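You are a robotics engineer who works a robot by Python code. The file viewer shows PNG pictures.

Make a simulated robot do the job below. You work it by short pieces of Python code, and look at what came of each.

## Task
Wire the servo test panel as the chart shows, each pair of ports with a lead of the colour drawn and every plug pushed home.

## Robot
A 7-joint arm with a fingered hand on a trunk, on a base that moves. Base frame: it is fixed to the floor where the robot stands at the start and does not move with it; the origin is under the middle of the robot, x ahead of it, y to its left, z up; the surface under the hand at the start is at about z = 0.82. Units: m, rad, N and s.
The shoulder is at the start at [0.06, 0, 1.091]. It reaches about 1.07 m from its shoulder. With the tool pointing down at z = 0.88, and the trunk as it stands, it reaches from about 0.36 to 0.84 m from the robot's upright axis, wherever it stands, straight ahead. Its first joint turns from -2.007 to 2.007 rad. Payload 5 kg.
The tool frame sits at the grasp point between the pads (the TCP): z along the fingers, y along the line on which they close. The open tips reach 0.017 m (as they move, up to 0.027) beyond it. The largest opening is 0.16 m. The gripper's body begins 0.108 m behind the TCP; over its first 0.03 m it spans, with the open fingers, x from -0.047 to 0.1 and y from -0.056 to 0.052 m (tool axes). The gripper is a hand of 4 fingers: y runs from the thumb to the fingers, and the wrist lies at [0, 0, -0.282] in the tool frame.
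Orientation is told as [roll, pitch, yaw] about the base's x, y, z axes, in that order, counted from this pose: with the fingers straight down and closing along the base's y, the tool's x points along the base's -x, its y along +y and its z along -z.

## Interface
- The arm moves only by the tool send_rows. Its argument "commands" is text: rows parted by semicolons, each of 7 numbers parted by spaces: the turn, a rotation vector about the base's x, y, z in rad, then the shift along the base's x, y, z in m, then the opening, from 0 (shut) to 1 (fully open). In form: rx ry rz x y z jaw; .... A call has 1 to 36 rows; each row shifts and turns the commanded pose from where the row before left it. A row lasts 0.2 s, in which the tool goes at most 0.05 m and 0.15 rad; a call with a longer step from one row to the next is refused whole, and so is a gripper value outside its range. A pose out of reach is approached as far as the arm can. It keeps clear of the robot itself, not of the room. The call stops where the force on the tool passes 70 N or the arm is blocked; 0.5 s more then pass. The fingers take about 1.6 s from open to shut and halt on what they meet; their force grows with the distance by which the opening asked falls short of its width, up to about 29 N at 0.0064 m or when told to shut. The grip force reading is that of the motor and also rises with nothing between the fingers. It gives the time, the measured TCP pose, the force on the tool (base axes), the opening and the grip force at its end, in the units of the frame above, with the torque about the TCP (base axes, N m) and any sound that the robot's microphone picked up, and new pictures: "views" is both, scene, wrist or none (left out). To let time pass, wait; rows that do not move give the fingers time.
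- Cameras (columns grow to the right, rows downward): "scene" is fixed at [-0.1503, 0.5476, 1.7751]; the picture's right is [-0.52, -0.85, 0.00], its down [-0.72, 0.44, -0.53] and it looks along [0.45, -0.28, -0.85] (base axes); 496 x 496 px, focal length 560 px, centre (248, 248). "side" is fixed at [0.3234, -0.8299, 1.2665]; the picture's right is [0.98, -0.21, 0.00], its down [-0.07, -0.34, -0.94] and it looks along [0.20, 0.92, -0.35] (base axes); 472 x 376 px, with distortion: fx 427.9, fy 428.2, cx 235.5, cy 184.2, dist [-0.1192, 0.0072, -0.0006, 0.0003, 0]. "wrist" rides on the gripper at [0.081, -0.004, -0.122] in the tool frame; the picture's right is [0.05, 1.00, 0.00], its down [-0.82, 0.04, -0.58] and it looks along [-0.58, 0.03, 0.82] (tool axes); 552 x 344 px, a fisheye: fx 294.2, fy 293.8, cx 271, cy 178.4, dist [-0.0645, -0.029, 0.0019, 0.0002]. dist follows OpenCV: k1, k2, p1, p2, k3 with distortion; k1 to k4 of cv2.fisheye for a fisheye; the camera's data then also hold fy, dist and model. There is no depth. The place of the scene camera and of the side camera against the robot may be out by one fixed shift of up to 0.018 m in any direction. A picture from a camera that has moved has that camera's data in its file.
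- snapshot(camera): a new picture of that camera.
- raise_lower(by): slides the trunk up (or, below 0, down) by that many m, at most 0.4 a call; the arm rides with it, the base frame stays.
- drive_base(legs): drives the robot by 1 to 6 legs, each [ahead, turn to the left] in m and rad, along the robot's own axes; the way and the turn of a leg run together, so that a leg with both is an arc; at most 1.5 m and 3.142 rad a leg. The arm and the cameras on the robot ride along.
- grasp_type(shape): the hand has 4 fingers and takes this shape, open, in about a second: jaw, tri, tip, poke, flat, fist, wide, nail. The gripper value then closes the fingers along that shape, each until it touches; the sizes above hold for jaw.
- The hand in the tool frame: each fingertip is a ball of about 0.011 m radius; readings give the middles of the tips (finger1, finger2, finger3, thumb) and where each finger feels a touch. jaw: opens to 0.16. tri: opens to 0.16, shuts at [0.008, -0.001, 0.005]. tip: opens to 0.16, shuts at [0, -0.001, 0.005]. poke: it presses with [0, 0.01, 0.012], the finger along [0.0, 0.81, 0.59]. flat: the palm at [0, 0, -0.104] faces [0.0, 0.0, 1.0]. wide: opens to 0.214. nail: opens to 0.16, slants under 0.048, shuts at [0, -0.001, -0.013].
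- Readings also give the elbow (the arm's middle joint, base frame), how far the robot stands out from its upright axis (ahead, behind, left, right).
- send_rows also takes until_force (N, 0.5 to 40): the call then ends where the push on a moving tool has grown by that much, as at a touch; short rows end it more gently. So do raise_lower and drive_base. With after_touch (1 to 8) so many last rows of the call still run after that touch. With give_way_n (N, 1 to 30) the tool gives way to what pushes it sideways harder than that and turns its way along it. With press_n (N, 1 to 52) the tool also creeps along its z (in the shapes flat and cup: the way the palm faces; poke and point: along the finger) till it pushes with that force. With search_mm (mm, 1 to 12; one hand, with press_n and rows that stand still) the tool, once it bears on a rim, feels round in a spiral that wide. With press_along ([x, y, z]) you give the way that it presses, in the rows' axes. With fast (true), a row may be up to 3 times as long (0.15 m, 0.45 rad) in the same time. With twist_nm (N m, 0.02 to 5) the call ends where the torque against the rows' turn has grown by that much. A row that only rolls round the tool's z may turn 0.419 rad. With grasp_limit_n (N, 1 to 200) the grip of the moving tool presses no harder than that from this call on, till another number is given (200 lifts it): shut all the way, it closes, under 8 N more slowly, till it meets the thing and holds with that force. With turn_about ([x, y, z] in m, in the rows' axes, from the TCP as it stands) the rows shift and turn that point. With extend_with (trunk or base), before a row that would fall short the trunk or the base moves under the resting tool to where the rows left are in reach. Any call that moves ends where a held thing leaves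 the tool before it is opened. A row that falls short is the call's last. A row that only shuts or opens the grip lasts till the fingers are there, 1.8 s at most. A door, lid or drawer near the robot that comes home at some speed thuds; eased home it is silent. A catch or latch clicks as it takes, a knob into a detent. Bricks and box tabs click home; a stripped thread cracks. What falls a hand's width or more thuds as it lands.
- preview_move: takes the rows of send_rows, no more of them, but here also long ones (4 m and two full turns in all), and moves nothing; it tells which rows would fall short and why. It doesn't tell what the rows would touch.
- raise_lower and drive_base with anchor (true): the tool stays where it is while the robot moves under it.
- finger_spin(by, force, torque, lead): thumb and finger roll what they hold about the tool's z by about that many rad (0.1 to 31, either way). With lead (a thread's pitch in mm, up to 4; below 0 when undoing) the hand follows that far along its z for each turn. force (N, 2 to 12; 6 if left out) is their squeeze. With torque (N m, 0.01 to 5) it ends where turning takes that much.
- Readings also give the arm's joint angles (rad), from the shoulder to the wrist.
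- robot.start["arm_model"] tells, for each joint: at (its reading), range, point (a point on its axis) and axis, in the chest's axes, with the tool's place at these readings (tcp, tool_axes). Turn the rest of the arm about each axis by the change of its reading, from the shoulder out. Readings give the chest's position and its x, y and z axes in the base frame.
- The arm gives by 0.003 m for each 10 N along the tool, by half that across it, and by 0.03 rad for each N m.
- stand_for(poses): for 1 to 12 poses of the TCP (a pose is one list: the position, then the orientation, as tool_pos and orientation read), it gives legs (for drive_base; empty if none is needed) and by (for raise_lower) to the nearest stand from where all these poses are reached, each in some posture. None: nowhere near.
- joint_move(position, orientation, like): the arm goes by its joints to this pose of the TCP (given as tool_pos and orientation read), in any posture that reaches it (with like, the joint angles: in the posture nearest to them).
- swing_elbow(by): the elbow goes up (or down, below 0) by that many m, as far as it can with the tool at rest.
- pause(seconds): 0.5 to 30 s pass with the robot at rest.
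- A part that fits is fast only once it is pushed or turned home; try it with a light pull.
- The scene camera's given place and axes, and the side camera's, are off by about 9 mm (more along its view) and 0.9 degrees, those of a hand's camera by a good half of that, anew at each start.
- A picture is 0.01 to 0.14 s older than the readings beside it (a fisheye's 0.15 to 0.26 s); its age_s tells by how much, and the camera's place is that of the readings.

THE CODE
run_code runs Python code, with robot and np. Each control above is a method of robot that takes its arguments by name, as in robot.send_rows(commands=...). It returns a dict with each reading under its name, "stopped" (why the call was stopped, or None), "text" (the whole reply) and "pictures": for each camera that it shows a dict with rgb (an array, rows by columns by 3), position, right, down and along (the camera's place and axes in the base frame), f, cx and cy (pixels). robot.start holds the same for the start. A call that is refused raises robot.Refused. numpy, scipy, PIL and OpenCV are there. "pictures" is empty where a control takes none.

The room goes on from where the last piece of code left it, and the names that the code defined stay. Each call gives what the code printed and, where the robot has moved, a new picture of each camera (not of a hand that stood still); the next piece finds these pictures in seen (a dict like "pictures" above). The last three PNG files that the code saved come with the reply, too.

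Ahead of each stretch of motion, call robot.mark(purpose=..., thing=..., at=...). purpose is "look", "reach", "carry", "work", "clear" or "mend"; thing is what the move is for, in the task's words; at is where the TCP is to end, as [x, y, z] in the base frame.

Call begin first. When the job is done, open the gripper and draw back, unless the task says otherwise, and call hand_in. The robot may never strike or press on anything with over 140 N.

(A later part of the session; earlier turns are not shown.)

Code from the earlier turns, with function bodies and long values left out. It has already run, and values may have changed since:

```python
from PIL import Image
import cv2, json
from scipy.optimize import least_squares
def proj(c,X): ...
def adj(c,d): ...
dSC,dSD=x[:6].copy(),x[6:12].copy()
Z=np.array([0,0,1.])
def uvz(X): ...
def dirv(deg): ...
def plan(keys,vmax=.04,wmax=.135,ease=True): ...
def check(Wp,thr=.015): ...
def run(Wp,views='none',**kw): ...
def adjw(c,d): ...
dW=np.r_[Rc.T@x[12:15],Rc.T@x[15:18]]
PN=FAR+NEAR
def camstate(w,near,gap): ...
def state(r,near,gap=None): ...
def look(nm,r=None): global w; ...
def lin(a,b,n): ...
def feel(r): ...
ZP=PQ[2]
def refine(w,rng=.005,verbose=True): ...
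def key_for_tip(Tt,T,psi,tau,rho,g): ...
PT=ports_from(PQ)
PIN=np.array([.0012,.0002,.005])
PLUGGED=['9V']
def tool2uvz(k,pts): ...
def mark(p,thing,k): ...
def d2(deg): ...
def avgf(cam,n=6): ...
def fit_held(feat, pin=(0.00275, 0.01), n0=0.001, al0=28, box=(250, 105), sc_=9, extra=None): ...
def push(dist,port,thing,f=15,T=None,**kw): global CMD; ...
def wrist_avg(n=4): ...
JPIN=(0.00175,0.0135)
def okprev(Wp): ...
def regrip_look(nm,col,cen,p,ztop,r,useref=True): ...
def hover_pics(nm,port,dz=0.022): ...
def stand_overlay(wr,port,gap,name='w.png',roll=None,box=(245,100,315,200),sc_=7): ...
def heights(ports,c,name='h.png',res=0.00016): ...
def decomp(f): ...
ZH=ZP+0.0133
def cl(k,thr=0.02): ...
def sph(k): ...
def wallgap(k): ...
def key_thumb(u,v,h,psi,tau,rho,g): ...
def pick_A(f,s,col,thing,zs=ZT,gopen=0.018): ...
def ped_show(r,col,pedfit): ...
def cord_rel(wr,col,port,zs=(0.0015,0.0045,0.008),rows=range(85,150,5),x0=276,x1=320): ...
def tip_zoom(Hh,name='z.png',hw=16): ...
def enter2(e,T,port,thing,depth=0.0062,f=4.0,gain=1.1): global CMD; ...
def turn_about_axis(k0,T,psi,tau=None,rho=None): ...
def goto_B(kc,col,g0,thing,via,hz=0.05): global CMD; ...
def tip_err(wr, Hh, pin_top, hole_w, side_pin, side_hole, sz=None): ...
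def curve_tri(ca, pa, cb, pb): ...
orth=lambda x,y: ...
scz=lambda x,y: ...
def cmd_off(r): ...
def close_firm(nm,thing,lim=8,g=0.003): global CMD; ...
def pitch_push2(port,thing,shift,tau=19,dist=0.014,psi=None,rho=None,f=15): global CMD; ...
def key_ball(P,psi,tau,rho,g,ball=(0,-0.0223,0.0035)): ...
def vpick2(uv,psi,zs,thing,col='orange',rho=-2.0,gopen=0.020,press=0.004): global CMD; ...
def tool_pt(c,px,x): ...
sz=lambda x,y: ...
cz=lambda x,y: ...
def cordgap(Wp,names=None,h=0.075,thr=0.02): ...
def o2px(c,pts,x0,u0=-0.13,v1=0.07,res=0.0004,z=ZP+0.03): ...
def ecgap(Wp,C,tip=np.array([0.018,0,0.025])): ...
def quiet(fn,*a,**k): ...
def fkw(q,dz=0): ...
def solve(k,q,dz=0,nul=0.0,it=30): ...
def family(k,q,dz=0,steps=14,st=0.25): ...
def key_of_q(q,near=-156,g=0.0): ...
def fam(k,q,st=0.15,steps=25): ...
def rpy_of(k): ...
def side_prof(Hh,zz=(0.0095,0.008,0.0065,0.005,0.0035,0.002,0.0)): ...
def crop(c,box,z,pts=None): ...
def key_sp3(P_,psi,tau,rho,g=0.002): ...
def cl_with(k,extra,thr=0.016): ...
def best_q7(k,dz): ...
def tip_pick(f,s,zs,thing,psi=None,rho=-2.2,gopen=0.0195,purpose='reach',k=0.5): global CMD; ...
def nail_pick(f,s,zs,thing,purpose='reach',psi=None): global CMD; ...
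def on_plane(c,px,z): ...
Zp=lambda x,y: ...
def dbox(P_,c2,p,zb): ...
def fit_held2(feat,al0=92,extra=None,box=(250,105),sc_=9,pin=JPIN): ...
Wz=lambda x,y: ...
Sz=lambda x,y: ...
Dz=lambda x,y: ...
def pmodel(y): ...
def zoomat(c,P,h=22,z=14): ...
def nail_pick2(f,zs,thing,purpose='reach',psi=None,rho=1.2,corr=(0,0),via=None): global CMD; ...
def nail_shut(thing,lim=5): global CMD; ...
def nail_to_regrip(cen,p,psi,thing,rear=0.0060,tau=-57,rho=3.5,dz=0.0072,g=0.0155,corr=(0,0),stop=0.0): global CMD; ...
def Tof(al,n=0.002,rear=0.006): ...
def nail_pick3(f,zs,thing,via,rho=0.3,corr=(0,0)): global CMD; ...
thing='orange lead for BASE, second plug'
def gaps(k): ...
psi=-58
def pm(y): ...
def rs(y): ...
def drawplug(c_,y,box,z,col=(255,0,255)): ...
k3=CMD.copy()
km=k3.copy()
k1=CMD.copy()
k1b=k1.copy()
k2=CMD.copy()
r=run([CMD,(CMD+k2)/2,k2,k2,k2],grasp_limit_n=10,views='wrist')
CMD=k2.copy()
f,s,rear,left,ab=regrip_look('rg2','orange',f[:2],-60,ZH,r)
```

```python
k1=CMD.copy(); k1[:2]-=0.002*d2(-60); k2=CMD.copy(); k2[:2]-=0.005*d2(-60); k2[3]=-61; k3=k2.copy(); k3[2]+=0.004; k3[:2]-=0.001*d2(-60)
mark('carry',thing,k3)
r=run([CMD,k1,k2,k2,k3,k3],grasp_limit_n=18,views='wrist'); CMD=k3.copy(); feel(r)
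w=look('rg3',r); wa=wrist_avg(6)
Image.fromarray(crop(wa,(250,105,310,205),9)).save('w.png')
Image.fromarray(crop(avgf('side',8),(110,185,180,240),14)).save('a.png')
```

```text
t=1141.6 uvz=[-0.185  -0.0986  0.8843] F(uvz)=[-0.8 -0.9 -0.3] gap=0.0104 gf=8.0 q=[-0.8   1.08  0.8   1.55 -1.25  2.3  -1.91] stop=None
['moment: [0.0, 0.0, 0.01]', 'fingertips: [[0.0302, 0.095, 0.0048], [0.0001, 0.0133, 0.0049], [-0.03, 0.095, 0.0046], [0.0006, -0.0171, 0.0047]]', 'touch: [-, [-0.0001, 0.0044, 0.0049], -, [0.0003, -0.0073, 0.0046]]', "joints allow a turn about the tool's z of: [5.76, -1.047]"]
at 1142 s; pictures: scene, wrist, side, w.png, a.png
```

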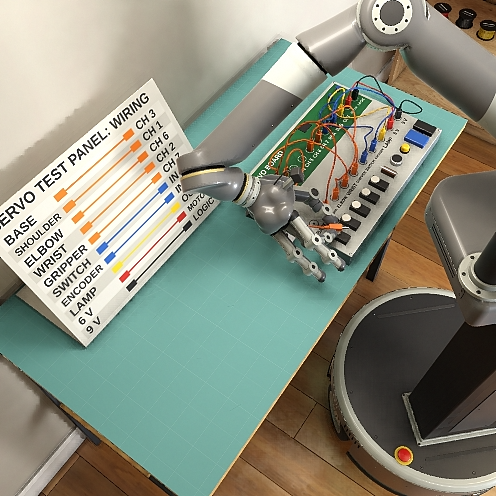

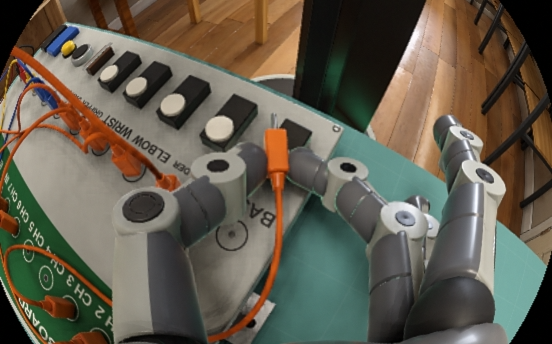

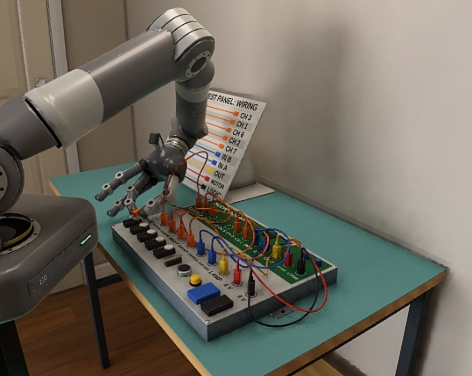

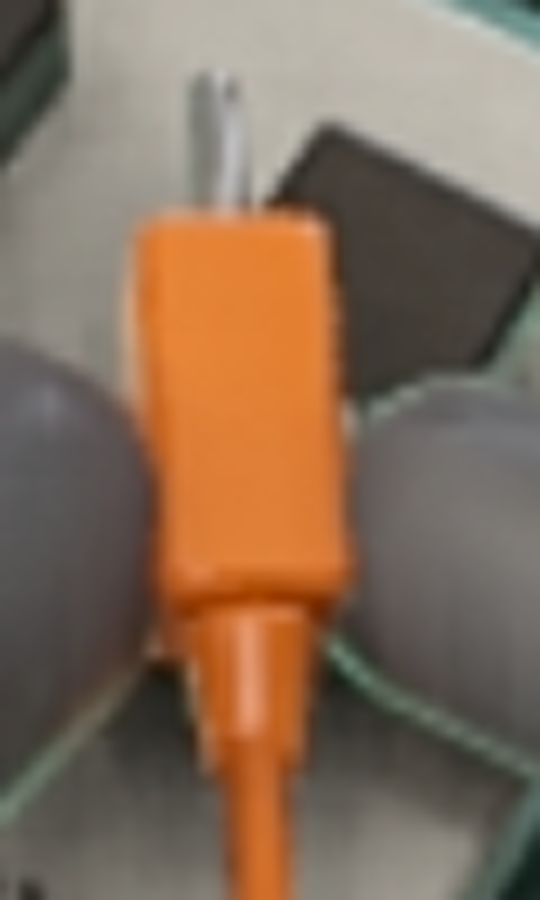

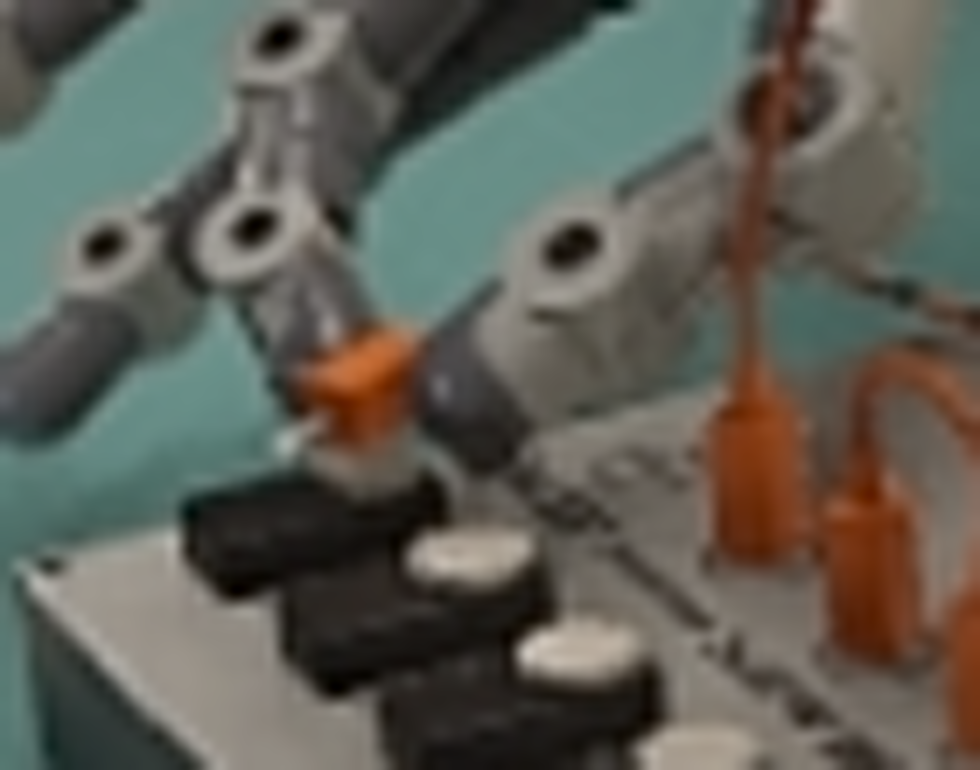

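```python
par,T=fit_held(dict(tip=(218,68),fl=(160,219),fr=(322,215),rl=(172,590),rr=(345,585),rb=660),pin=JPIN,n0=0.002,al0=33)
port='BASE'; Hh=PT[PN.index(port)]
kh=key_for_tip(T,Hh+0.011*Z,-140,36,3,0.0); print(kh)
ke=kh.copy(); ke[2]-=0.016; kk=ke.copy(); kk[2]=ZP+0.0175; kk[4]=22; ko=kk.copy(); ko[6]=0.022; print(cl(ke,0.012),cl(kk,0.012),cl(ko,0.012))
k1=CMD.copy(); k1[2]+=0.016; k1[:2]+=[-0.009,0.0]; k1[3]-=6; k1[4]+=5; k1[5]=1
ks=[CMD,k1,np.array([-0.209,-0.082,ZP+0.074,-102,-19,3,0]),np.array([-0.196,-0.069,ZP+0.072,-130,19,3,0]),kh]
Wp=list(plan(ks,vmax=0.02,wmax=0.125)); check(Wp,0.012); cordgap(Wp,h=0.09,thr=0.012)
if okprev(Wp):
    mark('carry',thing,kh)
    r=run([CMD]+Wp+[kh],views='wrist',grasp_limit_n=23); feel(r)
    if not r['stopped']: CMD=kh.copy()
    w,wr,s,sdp=hover_pics('hovB',port)
    Image.fromarray(crop(sdp,(110,130,240,240),8)).save('a.png')
```

```text
par [ 3.3 -1.4  6.6 37.6 -4.2  3.3] sd [0.4 0.1 0.7 0.7 0.3 1.5] tip [ 0.0188 -0.0032  0.0267] res [-0.2  0.2 -3.1  0.3  1.7  2.1 -1.7 -0.7  2.8  0.3 -2.9 -0.5  0.8  0.4]
[  -0.1784   -0.059     0.9003 -140.       36.        3.        0.    ]
{} {'fing/panel': 8, 'thumb/panel': 7} {'fing/panel': 9, 'thumb/panel': 7}
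rows 20 tight: {'fing/servos': (7, 0), 'thumb/servos': (4, 0)}
cords: {'thk/SHOULDER': (2, 4)}
every row is in reach
t=1146.5 uvz=[-0.1782 -0.0606  0.9063] F(uvz)=[-0.3  0.  -0.3] gap=0.0102 gf=10.0 q=[-0.97  0.41  0.8   2.3  -1.45  1.28  0.73] stop=None
['moment: [-0.03, -0.04, 0.0]', 'fingertips: [[0.0296, 0.0921, 0.0048], [0.0001, 0.0133, 0.0049], [-0.0304, 0.0921, 0.0051], [-0.0002, -0.0165, 0.0025]]', 'touch: [-, [-0.0004, 0.006, 0.0047], -, [-0.0002, -0.0065, 0.0037]]', "joints allow a turn about the tool's z of: [2.269, -3.665]"]
rings ['BASE', 'SHOULDER', 'ELBOW'] d [-0.1 -1.   1.2  0.6  0.1 -5.6] rms 0.06
[  -0.1773   -0.0588    0.9026 -140.8054   36.0135    2.3826    0.    ] [  -0.1769   -0.0591    0.9016 -140.4975   36.0158    2.3179    0.0102]
side axis [0.4  0.92] centre col 740 12.5 px/mm; z=0 at row 735
at 1146 s; pictures: scene, wrist, side, w.png, a.png
```

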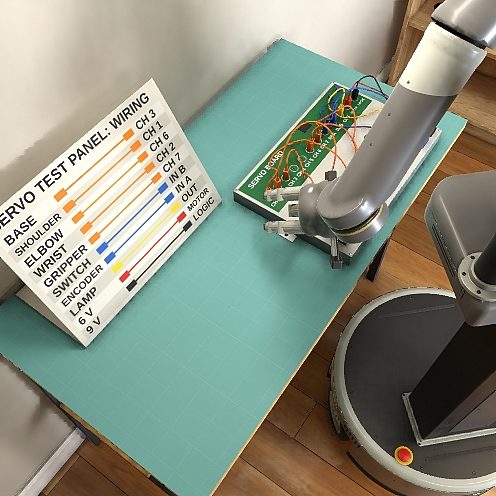

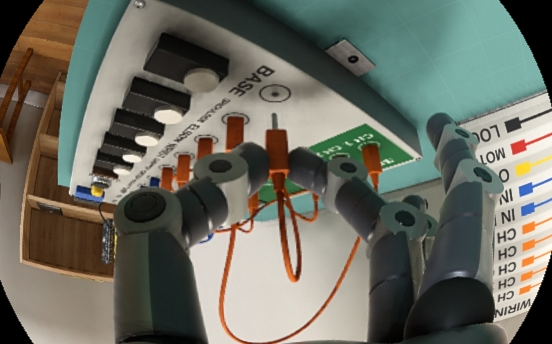

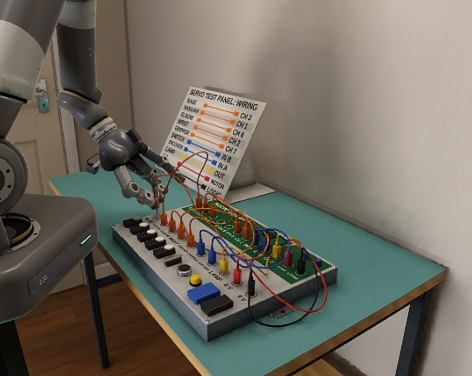

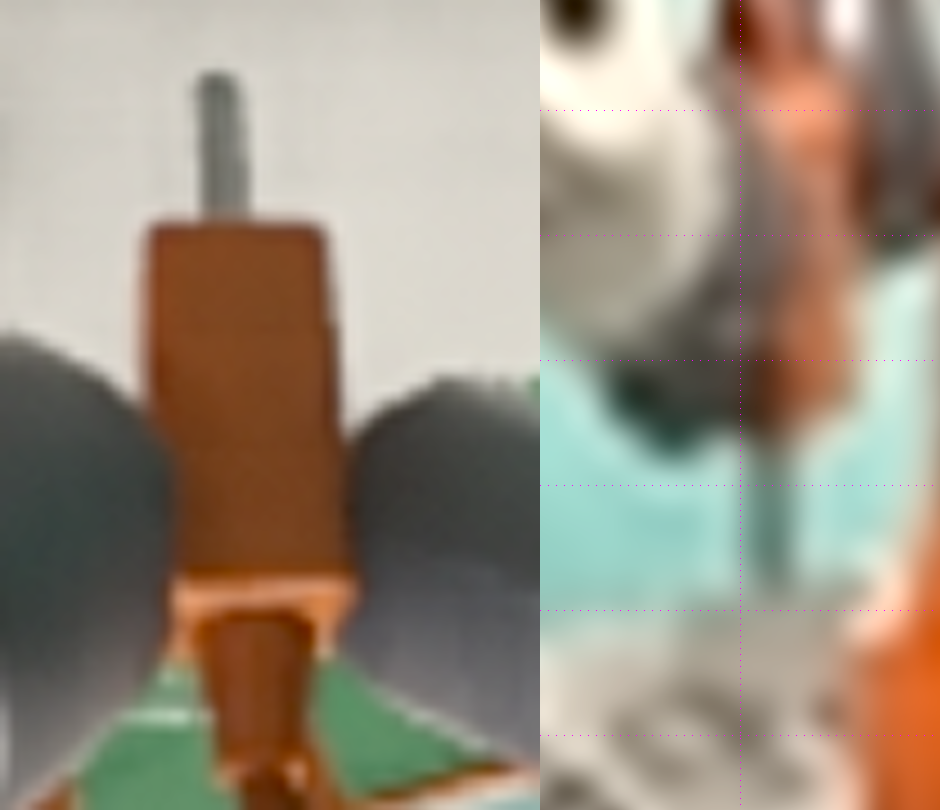

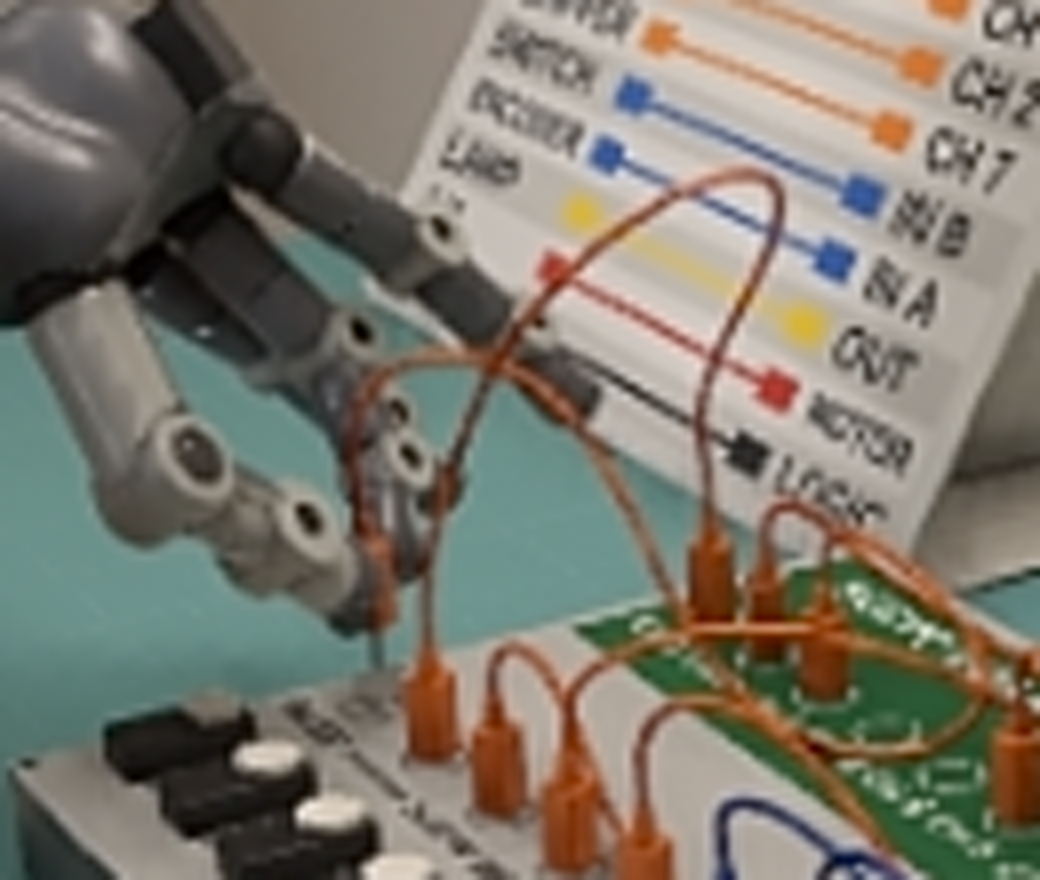

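```python
sdc=adj(avgf('side',6),dSD)
dd=Hh-sdc['position']; nn=np.array([dd[0],dd[1],0]); nn/=np.linalg.norm(nn); ee=np.array([nn[1],-nn[0],0])
pw=np.array([217.,70])/9-0.5+np.array([250,105])
def rs(x):
    C=Hh+x/1000+Z*0.00175; q=proj(wr,C).ravel(); rp=0.00175*294/np.linalg.norm(C-wr['position'])
    return [(q[0]-pw[0])/0.3,(q[1]-rp-pw[1])/0.5,(x@ee-(772-741)/12.5)/0.3,(x[2]+(x@nn)*(-dd[2]/np.linalg.norm(dd[:2]))-(735-592)/12.5)/0.8]
so=least_squares(rs,[0,0,12.]); E=uvz(Hh+so.x/1000)-uvz(Hh); print('E',E*1000,so.fun.round(1))
print('model tip',(tool2uvz(s,[T+PIN])[0]-uvz(Hh))*1000)
k=CMD.copy(); k[:2]-=E[:2]; k[2]-=E[2]-0.003
mark('carry',thing,k)
r=run(list(lin(CMD,k,3))+[k],views='wrist'); CMD=k.copy(); feel(r)
w=look('bs_a',r); wa=wrist_avg(3); w['rgb']=wa['rgb'].astype(np.uint8); wr,ob=refine(w); s=camstate(wr,CMD[3],CMD[6]); print(s,state(r,CMD[3]),CMD); tip_zoom(Hh)
```

```text
E [ 2.8809  1.4259 12.1258] [ 0.1  0.1 -0.1 -0.3]
model tip [ 1.2668 -0.0413 13.332 ]
t=1147.7 uvz=[-0.1818 -0.062   0.8973] F(uvz)=[0.7 0.1 0.1] gap=0.0103 gf=10.3 q=[-0.99  0.44  0.78  2.3  -1.47  1.29  0.76] stop=None
['moment: [0.03, 0.01, 0.02]', 'fingertips: [[0.0301, 0.094, 0.0051], [0.0001, 0.0133, 0.0049], [-0.0298, 0.0936, 0.004], [-0.0002, -0.0165, 0.0025]]', 'touch: [-, [0.0006, 0.0044, 0.0054], -, [-0.0003, -0.0068, 0.0039]]', "joints allow a turn about the tool's z of: [2.269, -3.665]"]
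rings ['BASE', 'SHOULDER', 'ELBOW'] d [-0.4 -0.5  0.2 -0.   0.1 -0.9] rms 0.05
[  -0.1799   -0.0596    0.8937 -140.5261   36.0589    2.273     0.    ] [  -0.1806   -0.0605    0.8926 -140.4975   36.0158    2.3179    0.0103] [  -0.1812   -0.0604    0.8912 -140.       36.        3.        0.    ]
hole px [300 184] side axis [0.4  0.92] 18 px/mm centre col 864
at 1148 s; pictures: scene, wrist, side, z.png
```

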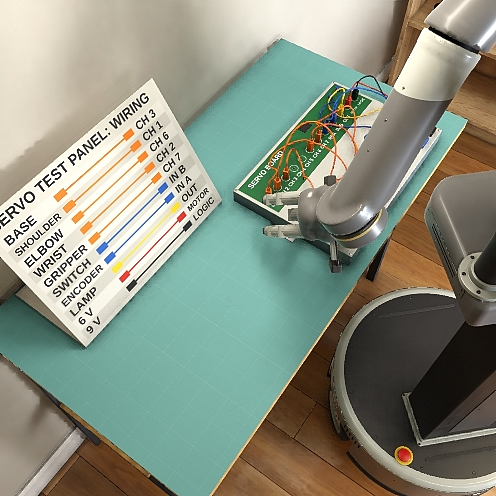

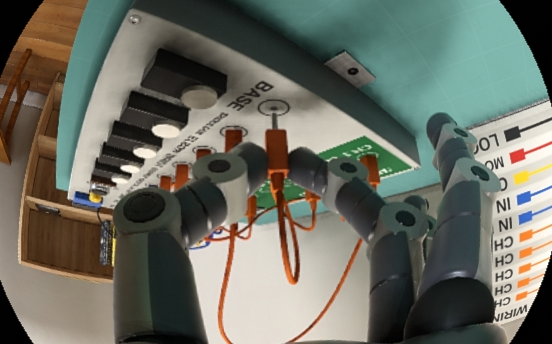

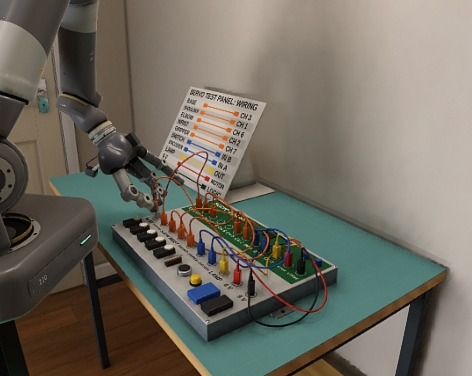

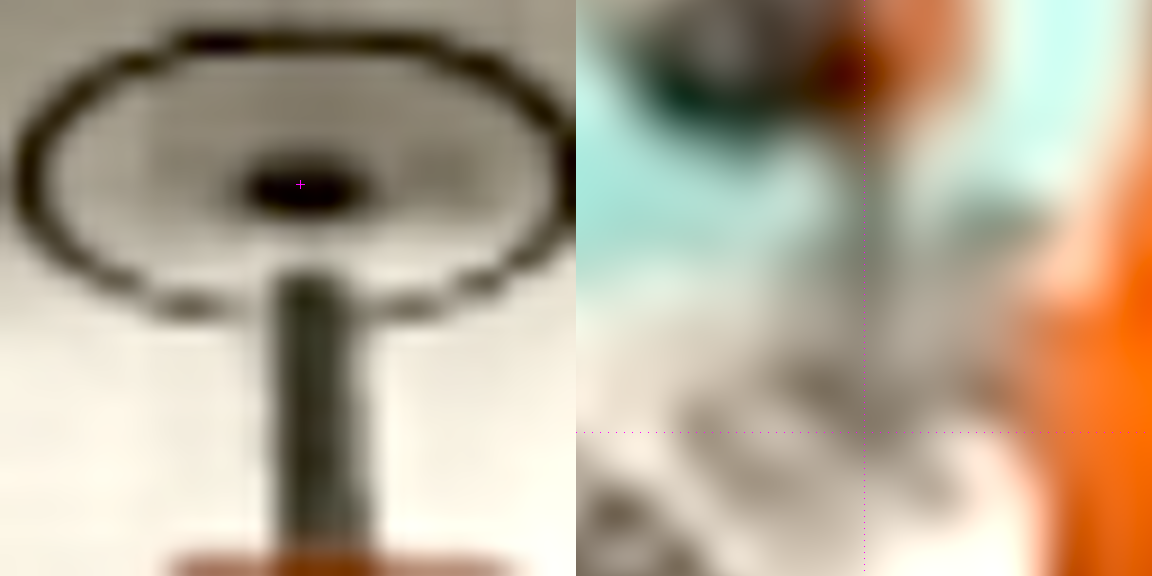

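```python
E=tip_err(wr,Hh,(316,268),(304,185),(870,None),(866,430))
r,w,wr,s,dep=enter2(E,T,port,thing,depth=0.0085,f=3.5,gain=1.3)
print(s,state(r,CMD[3]),CMD)
```

```text
tip err mm [-0.12  0.29  3.54] res [0. 0. 0.]
t=1150.6 uvz=[-0.1819 -0.0622  0.8885] F(uvz)=[ 0.5  0.6 -0.4] gap=0.0100 gf=14.6 q=[-1.    0.46  0.77  2.3  -1.49  1.28  0.78] stop=stopped in row 12: the force on the tool changed by as much as was asked; the commanded pose now lies on the row's line, as far along as the tool got
rings ['BASE'] d [-0.3 -0.7 -0.1 -0.2  0.1 -0.4] rms 0.01
tip depth mm 4.7 []
['moment: [0.01, 0.0, -0.01]', 'fingertips: [[0.03, 0.0946, 0.0045], [0.0001, 0.0133, 0.0049], [-0.0298, 0.0936, 0.004], [0.0004, -0.0162, 0.0025]]', 'touch: [-, [-0.0002, 0.0045, 0.005], -, [0.0005, -0.007, 0.0041]]', "joints allow a turn about the tool's z of: [2.269, -3.665]"]
[  -0.1799   -0.0598    0.8846 -140.5398   36.1116    2.3289    0.    ] [  -0.1806   -0.0606    0.8838 -140.5885   36.0145    2.2715    0.01  ] [  -0.1811   -0.0608    0.8834 -140.       36.        3.        0.    ]
at 1151 s; pictures: scene, wrist, side, w.png
```

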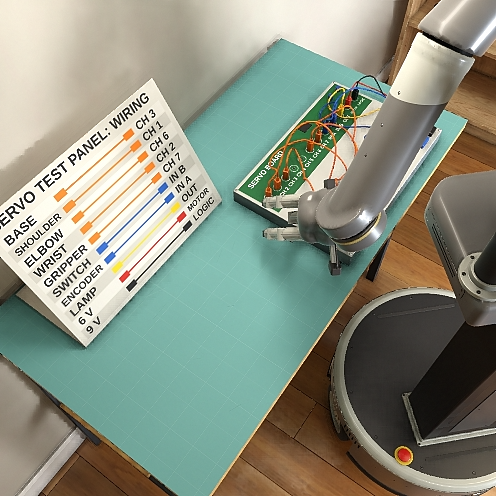

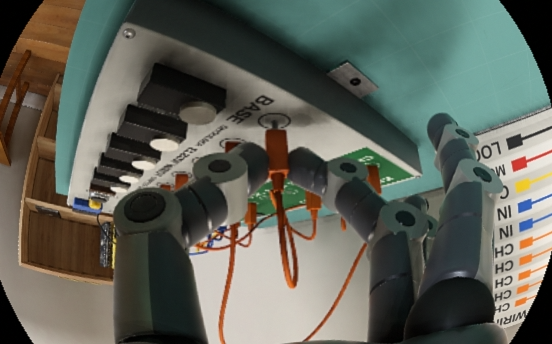

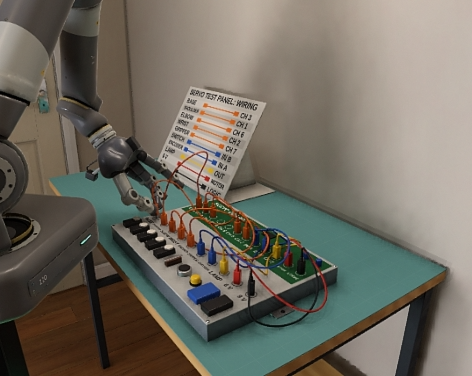

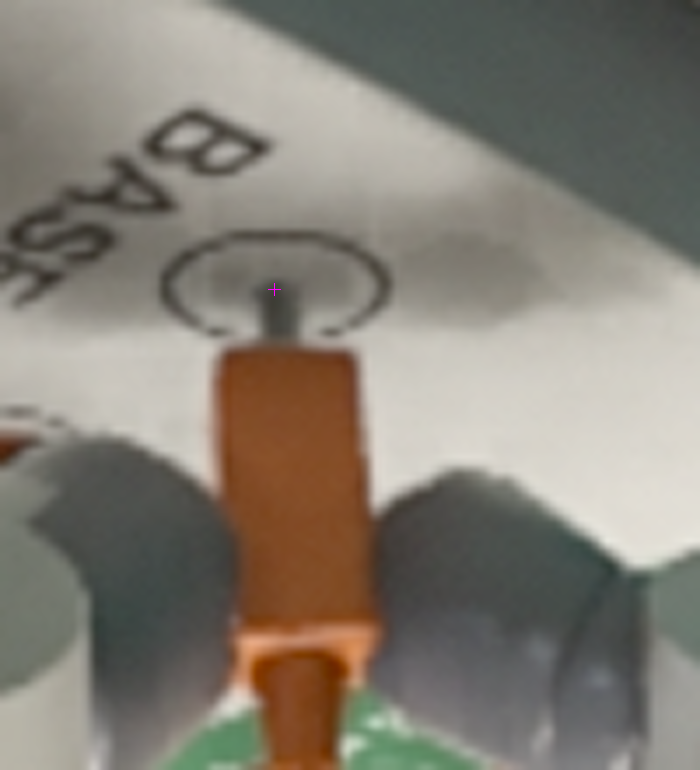

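```python
CMD[:3]+=cmd_off(r); kk=CMD.copy(); kk[2]=ZP+0.017; print(CMD,cl(kk,0.012))
out=push(0.0145,port,thing,15,None,grasp_limit_n=20); stand_overlay(out[2],port,0.001,'t.png')
```

```text
[  -0.1801   -0.0603    0.8837 -140.       36.        3.        0.    ] {'fing/panel': 8, 'thumb/panel': 7}
t=1152.8 uvz=[-0.1814 -0.0625  0.8853] F(uvz)=[1.9 0.6 3.2] gap=0.0105 gf=20.0 q=[-1.01  0.47  0.77  2.3  -1.5   1.28  0.8 ] stop=stopped in row 8: the force on the tool changed by as much as was asked; the commanded pose now lies on the row's line, as far along as the tool got
['moment: [-0.01, 0.02, -0.03]', 'fingertips: [[0.0301, 0.0948, 0.0055], [0.0001, 0.0123, 0.0051], [-0.0305, 0.095, 0.0043], [0.0004, -0.0162, 0.0025]]', 'touch: [-, [0.0003, 0.005, 0.0037], -, [0.0002, -0.0066, 0.0034]]', "joints allow a turn about the tool's z of: [2.094, -3.665]"]
rings ['BASE'] d [-0.2 -0.2 -0.2 -0.   0.2 -0.2] rms 0.00
[] pinch h mm 24.8 cmd-act -2.4 tip depth None
at 1153 s; pictures: scene, wrist, side, w.png, t.png
```

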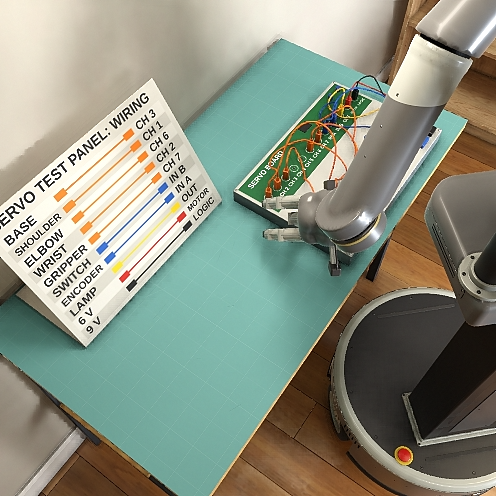

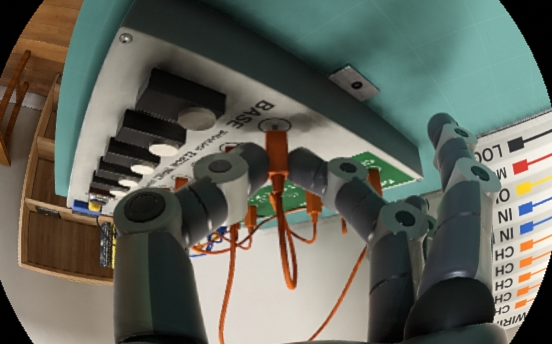

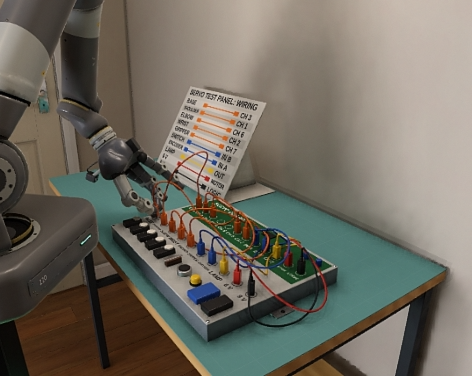

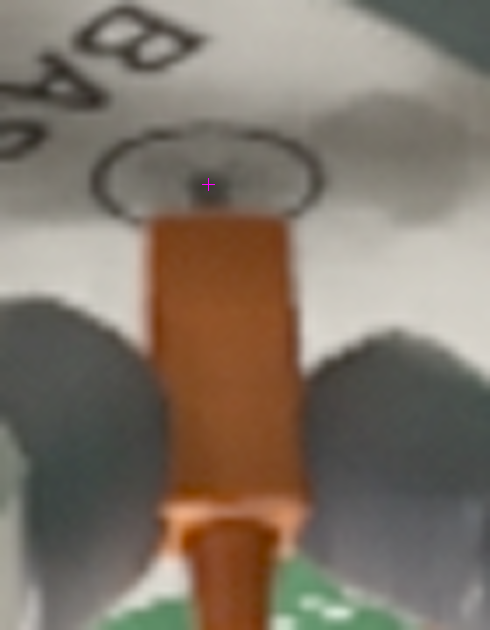

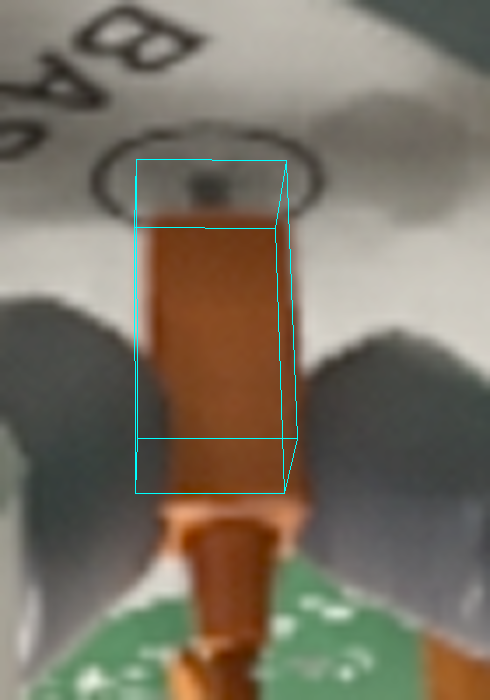

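```python
r=out[0]; CMD[:3]+=cmd_off(r); print(CMD,state(r,CMD[3]),out[3])
k=CMD.copy(); k[:2]+=[0.0013,-0.0005]; k[4]=31; k[5]=2.5
mark('work',thing,k)
r=run([CMD,(CMD+k)/2,k,k],grasp_limit_n=23); CMD=k.copy(); feel(r)
out=push(0.0115,port,thing,18,None); stand_overlay(out[2],port,0.001,'t.png')
```

```text
[  -0.1803   -0.0609    0.8789 -140.       36.        3.        0.    ] [  -0.1801   -0.061     0.8806 -140.4906   36.1878    2.3128    0.0105] [  -0.1798   -0.06      0.8813 -140.5439   36.1536    2.1981    0.    ]
t=1153.6 uvz=[-0.1813 -0.0632  0.8849] F(uvz)=[-0.   2.5  1.5] gap=0.0101 gf=23.6 q=[-0.92  0.44  0.81  2.31 -1.42  1.18  0.74] stop=None
['moment: [0.02, -0.1, 0.02]', 'fingertips: [[0.0301, 0.0948, 0.0055], [0.0006, 0.0136, 0.005], [-0.0305, 0.095, 0.0043], [0.0004, -0.0162, 0.0025]]', 'touch: [-, [-0.0001, 0.0056, 0.0052], -, [0.0008, -0.0079, 0.0036]]', "joints allow a turn about the tool's z of: [2.269, -3.665]"]
t=1156.3 uvz=[-0.18   -0.0628  0.8798] F(uvz)=[1.8 1.9 4.2] gap=0.0108 gf=22.9 q=[-0.93  0.45  0.79  2.31 -1.43  1.18  0.76] stop=stopped in row 9: the force on the tool changed by as much as was asked; the commanded pose now lies on the row's line, as far along as the tool got
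['moment: [0.03, -0.01, -0.02]', 'fingertips: [[0.0301, 0.0948, 0.0055], [0.0006, 0.0136, 0.005], [-0.0305, 0.095, 0.0043], [0.0004, -0.0162, 0.0025]]', 'touch: [-, [-0.0006, 0.0054, 0.0042], -, [0.0005, -0.0074, 0.0031]]', "joints allow a turn about the tool's z of: [2.269, -3.665]"]
rings ['BASE'] d [ 0.2 -0.4  0.6 -0.3 -0.3 -0.2] rms 0.01
['heard: snap'] pinch h mm 18.8 cmd-act -2.7 tip depth None
at 1156 s; pictures: scene, wrist, side, w.png, t.png
```

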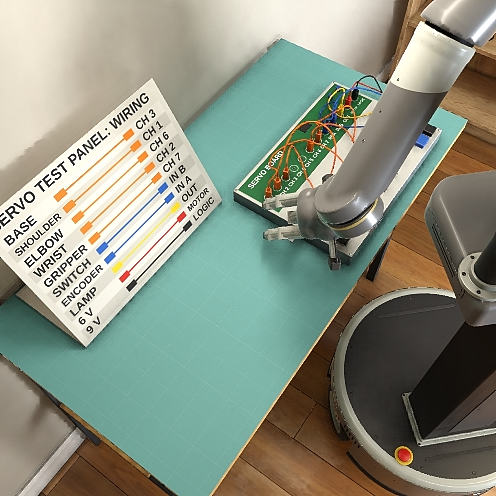

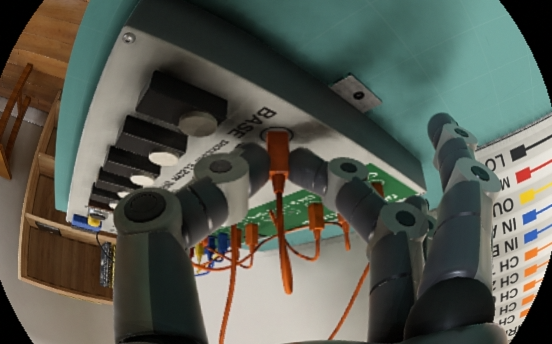

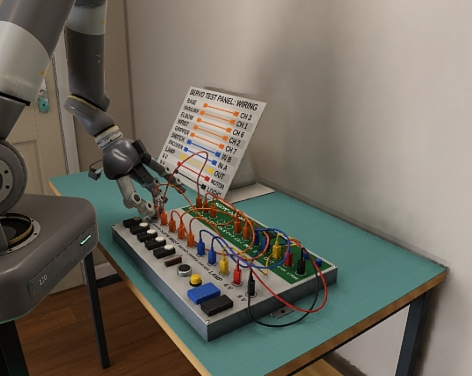

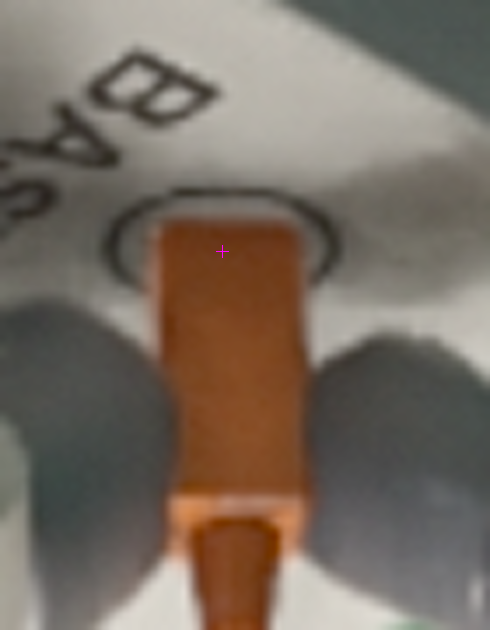

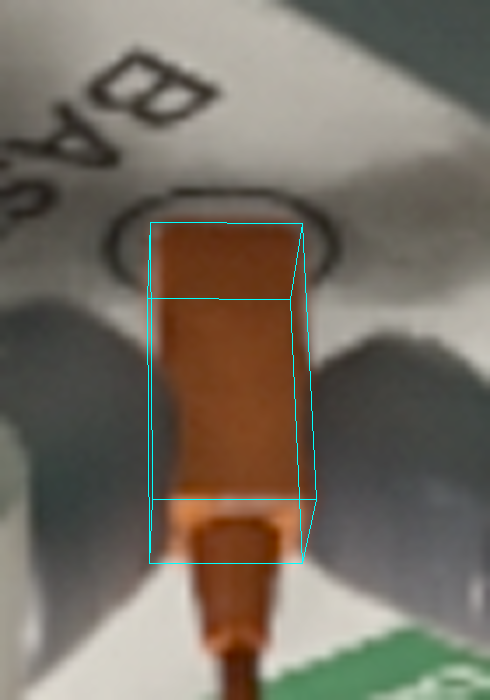

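```python
PLUGGED.append('BASE') if isinstance(PLUGGED,list) else PLUGGED.add('BASE')
r=out[0]; CMD[:3]+=cmd_off(r)
ka=CMD.copy(); ka[2]+=0.0018; kb=ka.copy(); kb[6]=0.022
kc=kb.copy(); kc[:2]+=0.020*d2(-140); kc[2]+=0.015
kd=np.array([-0.255,-0.098,ZP+0.075,-148,29,1,0.06])
ke=np.array([-0.345,-0.105,ZP+0.150,-158,24,0,0.16])
Wp=[CMD,ka,kb]+list(plan([kb,kc,kd,ke],vmax=0.024))[1:]
check(Wp,0.012); cordgap(Wp[3:],h=0.12,thr=0.015)
if okprev(Wp):
    mark('clear',thing,ke)
    r=run(Wp+[ke],views='wrist',grasp_limit_n=200); CMD=ke.copy(); feel(r)
    sd=adj(avgf('side',12),dSD); sc=adj(avgf('scene',8),dSC)
    Image.fromarray(crop(sd,(120,80,350,340),4)).save('a.png')
    Image.fromarray(crop(sc,(225,60,445,280),5)).save('b.png')
    names=['BASE','SHOULDER','ELBOW','WRIST','GRIPPER','SWITCH','ENCODER','LAMP','6V','9V'],['CH3','CH1','CH6','CH2','CH7','INB','INA','OUT','MOTOR','LOGIC']
    print(PN,len(PLUGGED))
    Image.fromarray(np.vstack([heights(n_,sd) for n_ in names])).save('h.png')
```

```text
rows 13 tight: {'fing/panel': (7, 0), 'fing/BASE': (-5, 0), 'thumb/panel': (6, 0), 'thumb/servos': (10, 3), 'thumb/BASE': (-2, 0)}
cords: {'fing/BASE': (9, 0), 'thumb/BASE': (13, 0)}
every row is in reach
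t=1160.4 uvz=[-0.3474 -0.1054  1.0118] F(uvz)=[-1.1 -0.3  0.4] gap=0.1499 gf=0.0 q=[-1.17  0.5   0.85  1.75 -1.17  1.74  0.52] stop=None
['moment: [0.01, 0.02, 0.04]', 'fingertips: [[0.0306, 0.1237, -0.0131], [-0.0003, 0.0893, 0.0062], [-0.0295, 0.1243, -0.0149], [0.0, -0.0877, 0.0058]]', "joints allow a turn about the tool's z of: [2.618, -3.491]"]
['CH1', 'CH2', 'CH3', 'CH4', 'CH5', 'CH6', 'CH7', 'INA', 'INB', 'OUT', 'MOTOR', 'LOGIC', 'BASE', 'SHOULDER', 'ELBOW', 'WRIST', 'GRIPPER', 'SWITCH', 'ENCODER', 'LAMP', '6V', '9V'] 20
at 1160 s; pictures: scene, wrist, side, a.png, b.png, h.png
```

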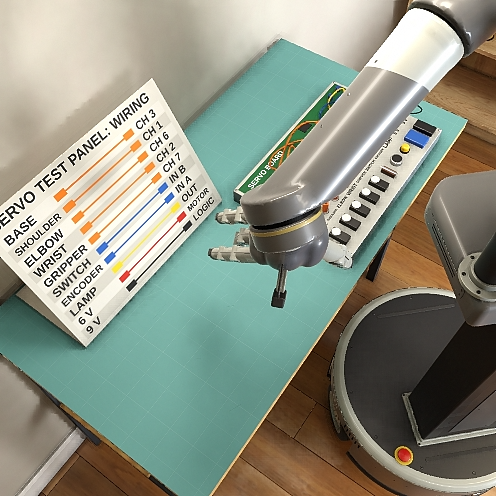

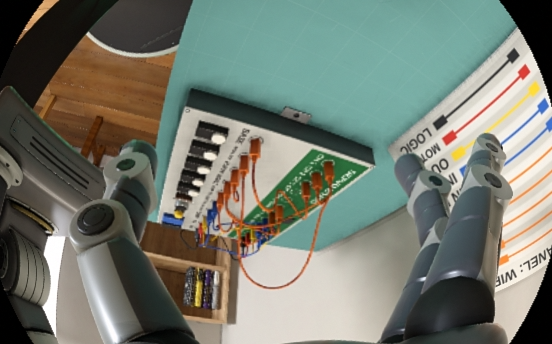

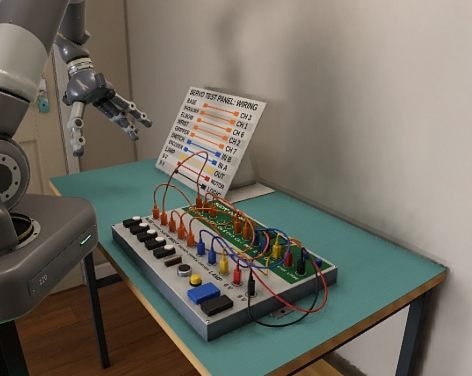

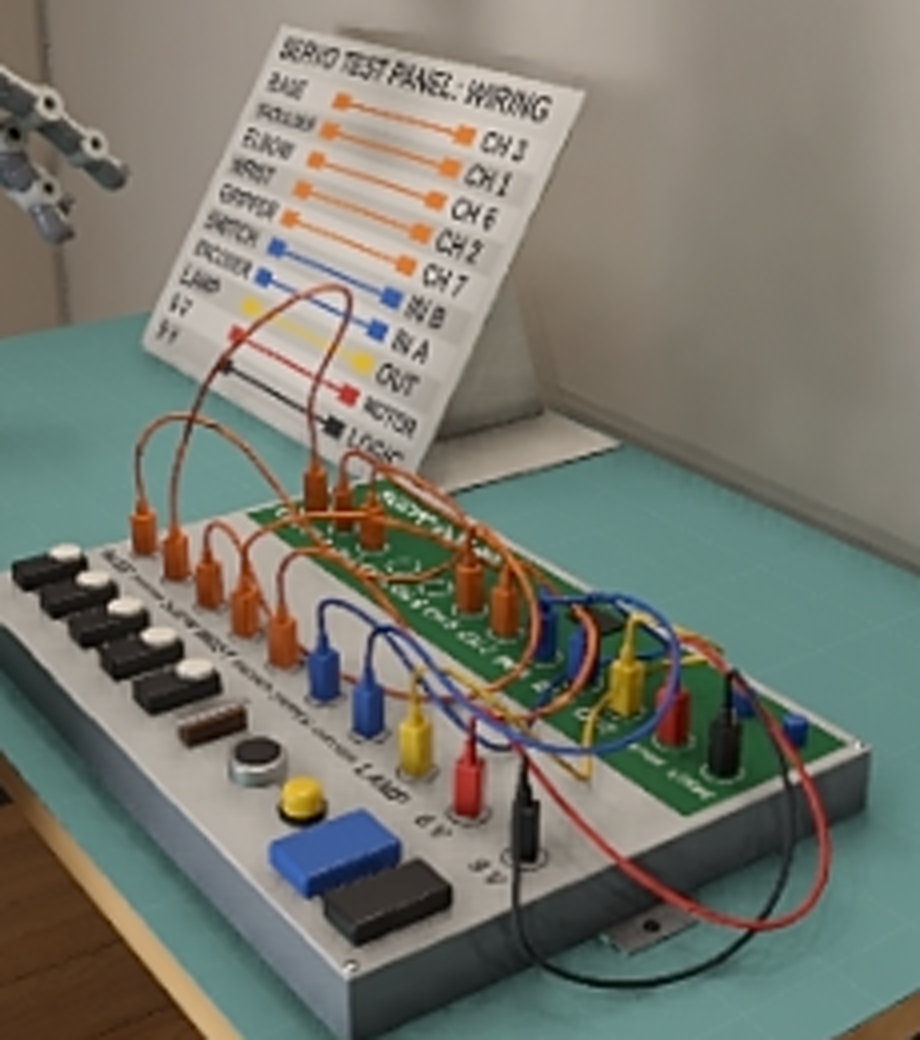

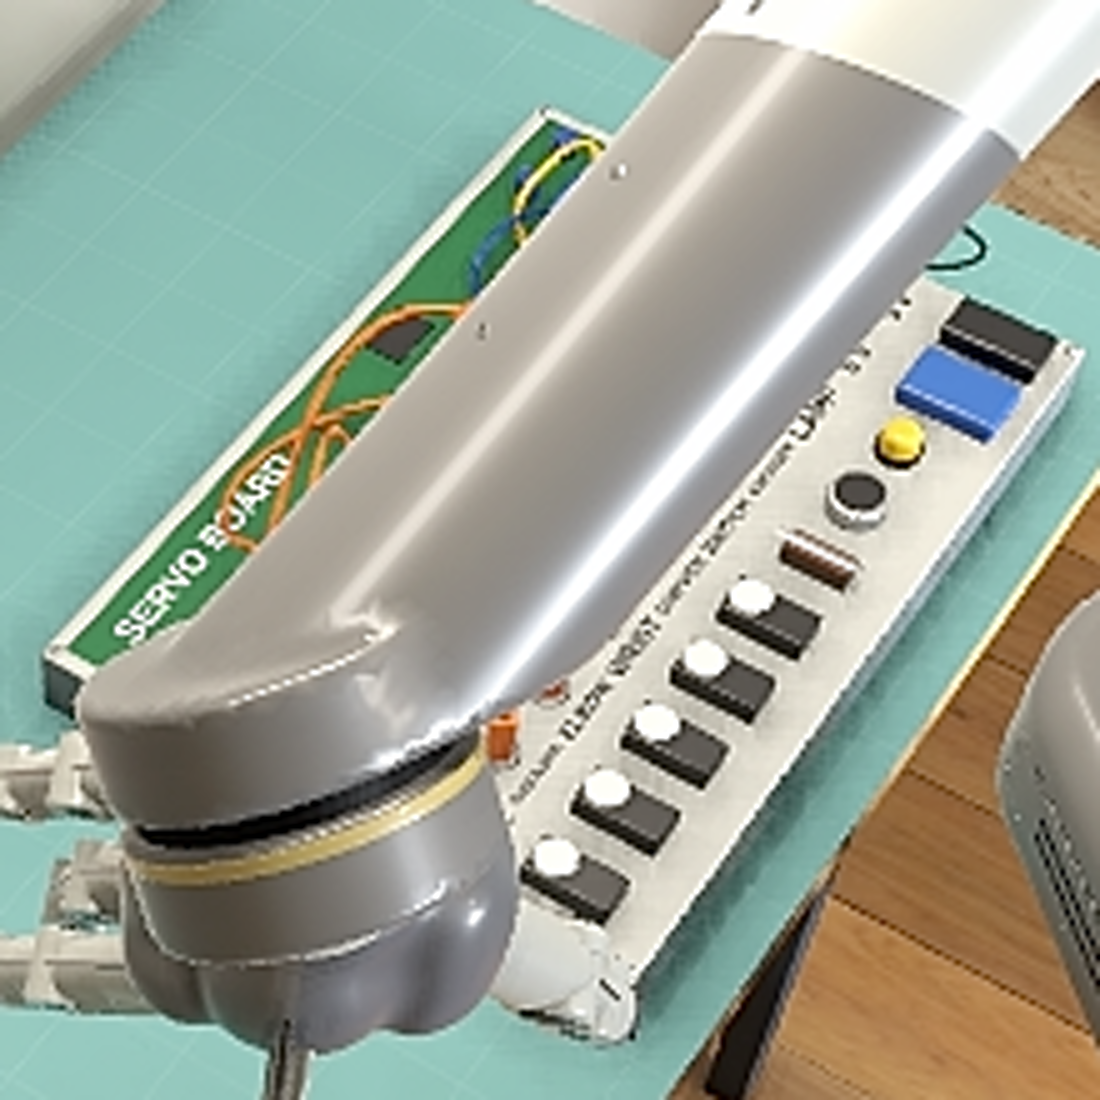

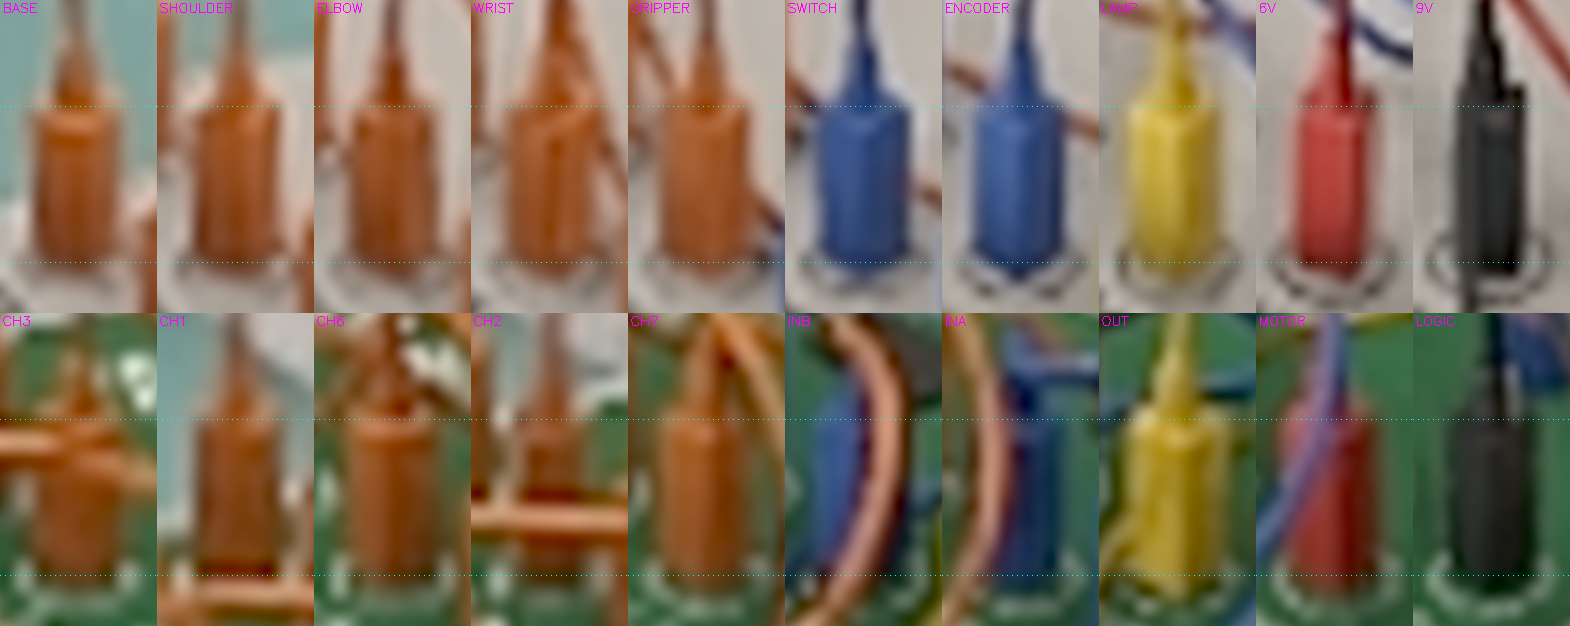

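```python
wv=adjw(wrist_avg(12),dW); sdc=adj(avgf('side',16),dSD)
def tile(c_,nm,half,z):
    H_=PT[PN.index(nm)]; q=proj(c_,H_+0.014*Z).ravel().round().astype(int); box=np.array([q[0]-half[0],q[1]-half[1],q[0]+half[0],q[1]+half[1]])
    im=crop(c_,box,z).copy()
    for hz in (0.0005,0.0245):
        P_=np.array([H_+hz*Z+0.0072*dirv(a) for a in range(0,360,30)]); qq=((proj(c_,P_)-box[:2]+.5)*z).astype(int)
        for p_ in qq: cv2.circle(im,(int(p_[0]),int(p_[1])),1,(255,0,255),-1)
    cv2.putText(im,nm,(3,14),0,.5,(255,255,255),1); return im
rows=[np.hstack([tile(sdc,n_,(11,18),12) for n_ in g]) for g in (['9V','6V','LAMP','LOGIC','MOTOR','OUT'],['INB','INA','CH7','CH3','CH2','CH1'])]
Image.fromarray(np.vstack(rows)).save('a.png')
wv['rgb']=wv['rgb'].astype(np.uint8)
Image.fromarray(crop(wv,(165,115,365,300),6)[::-1,::-1]).save('b.png')
```

```text
at 1160 s; pictures: a.png, b.png
```

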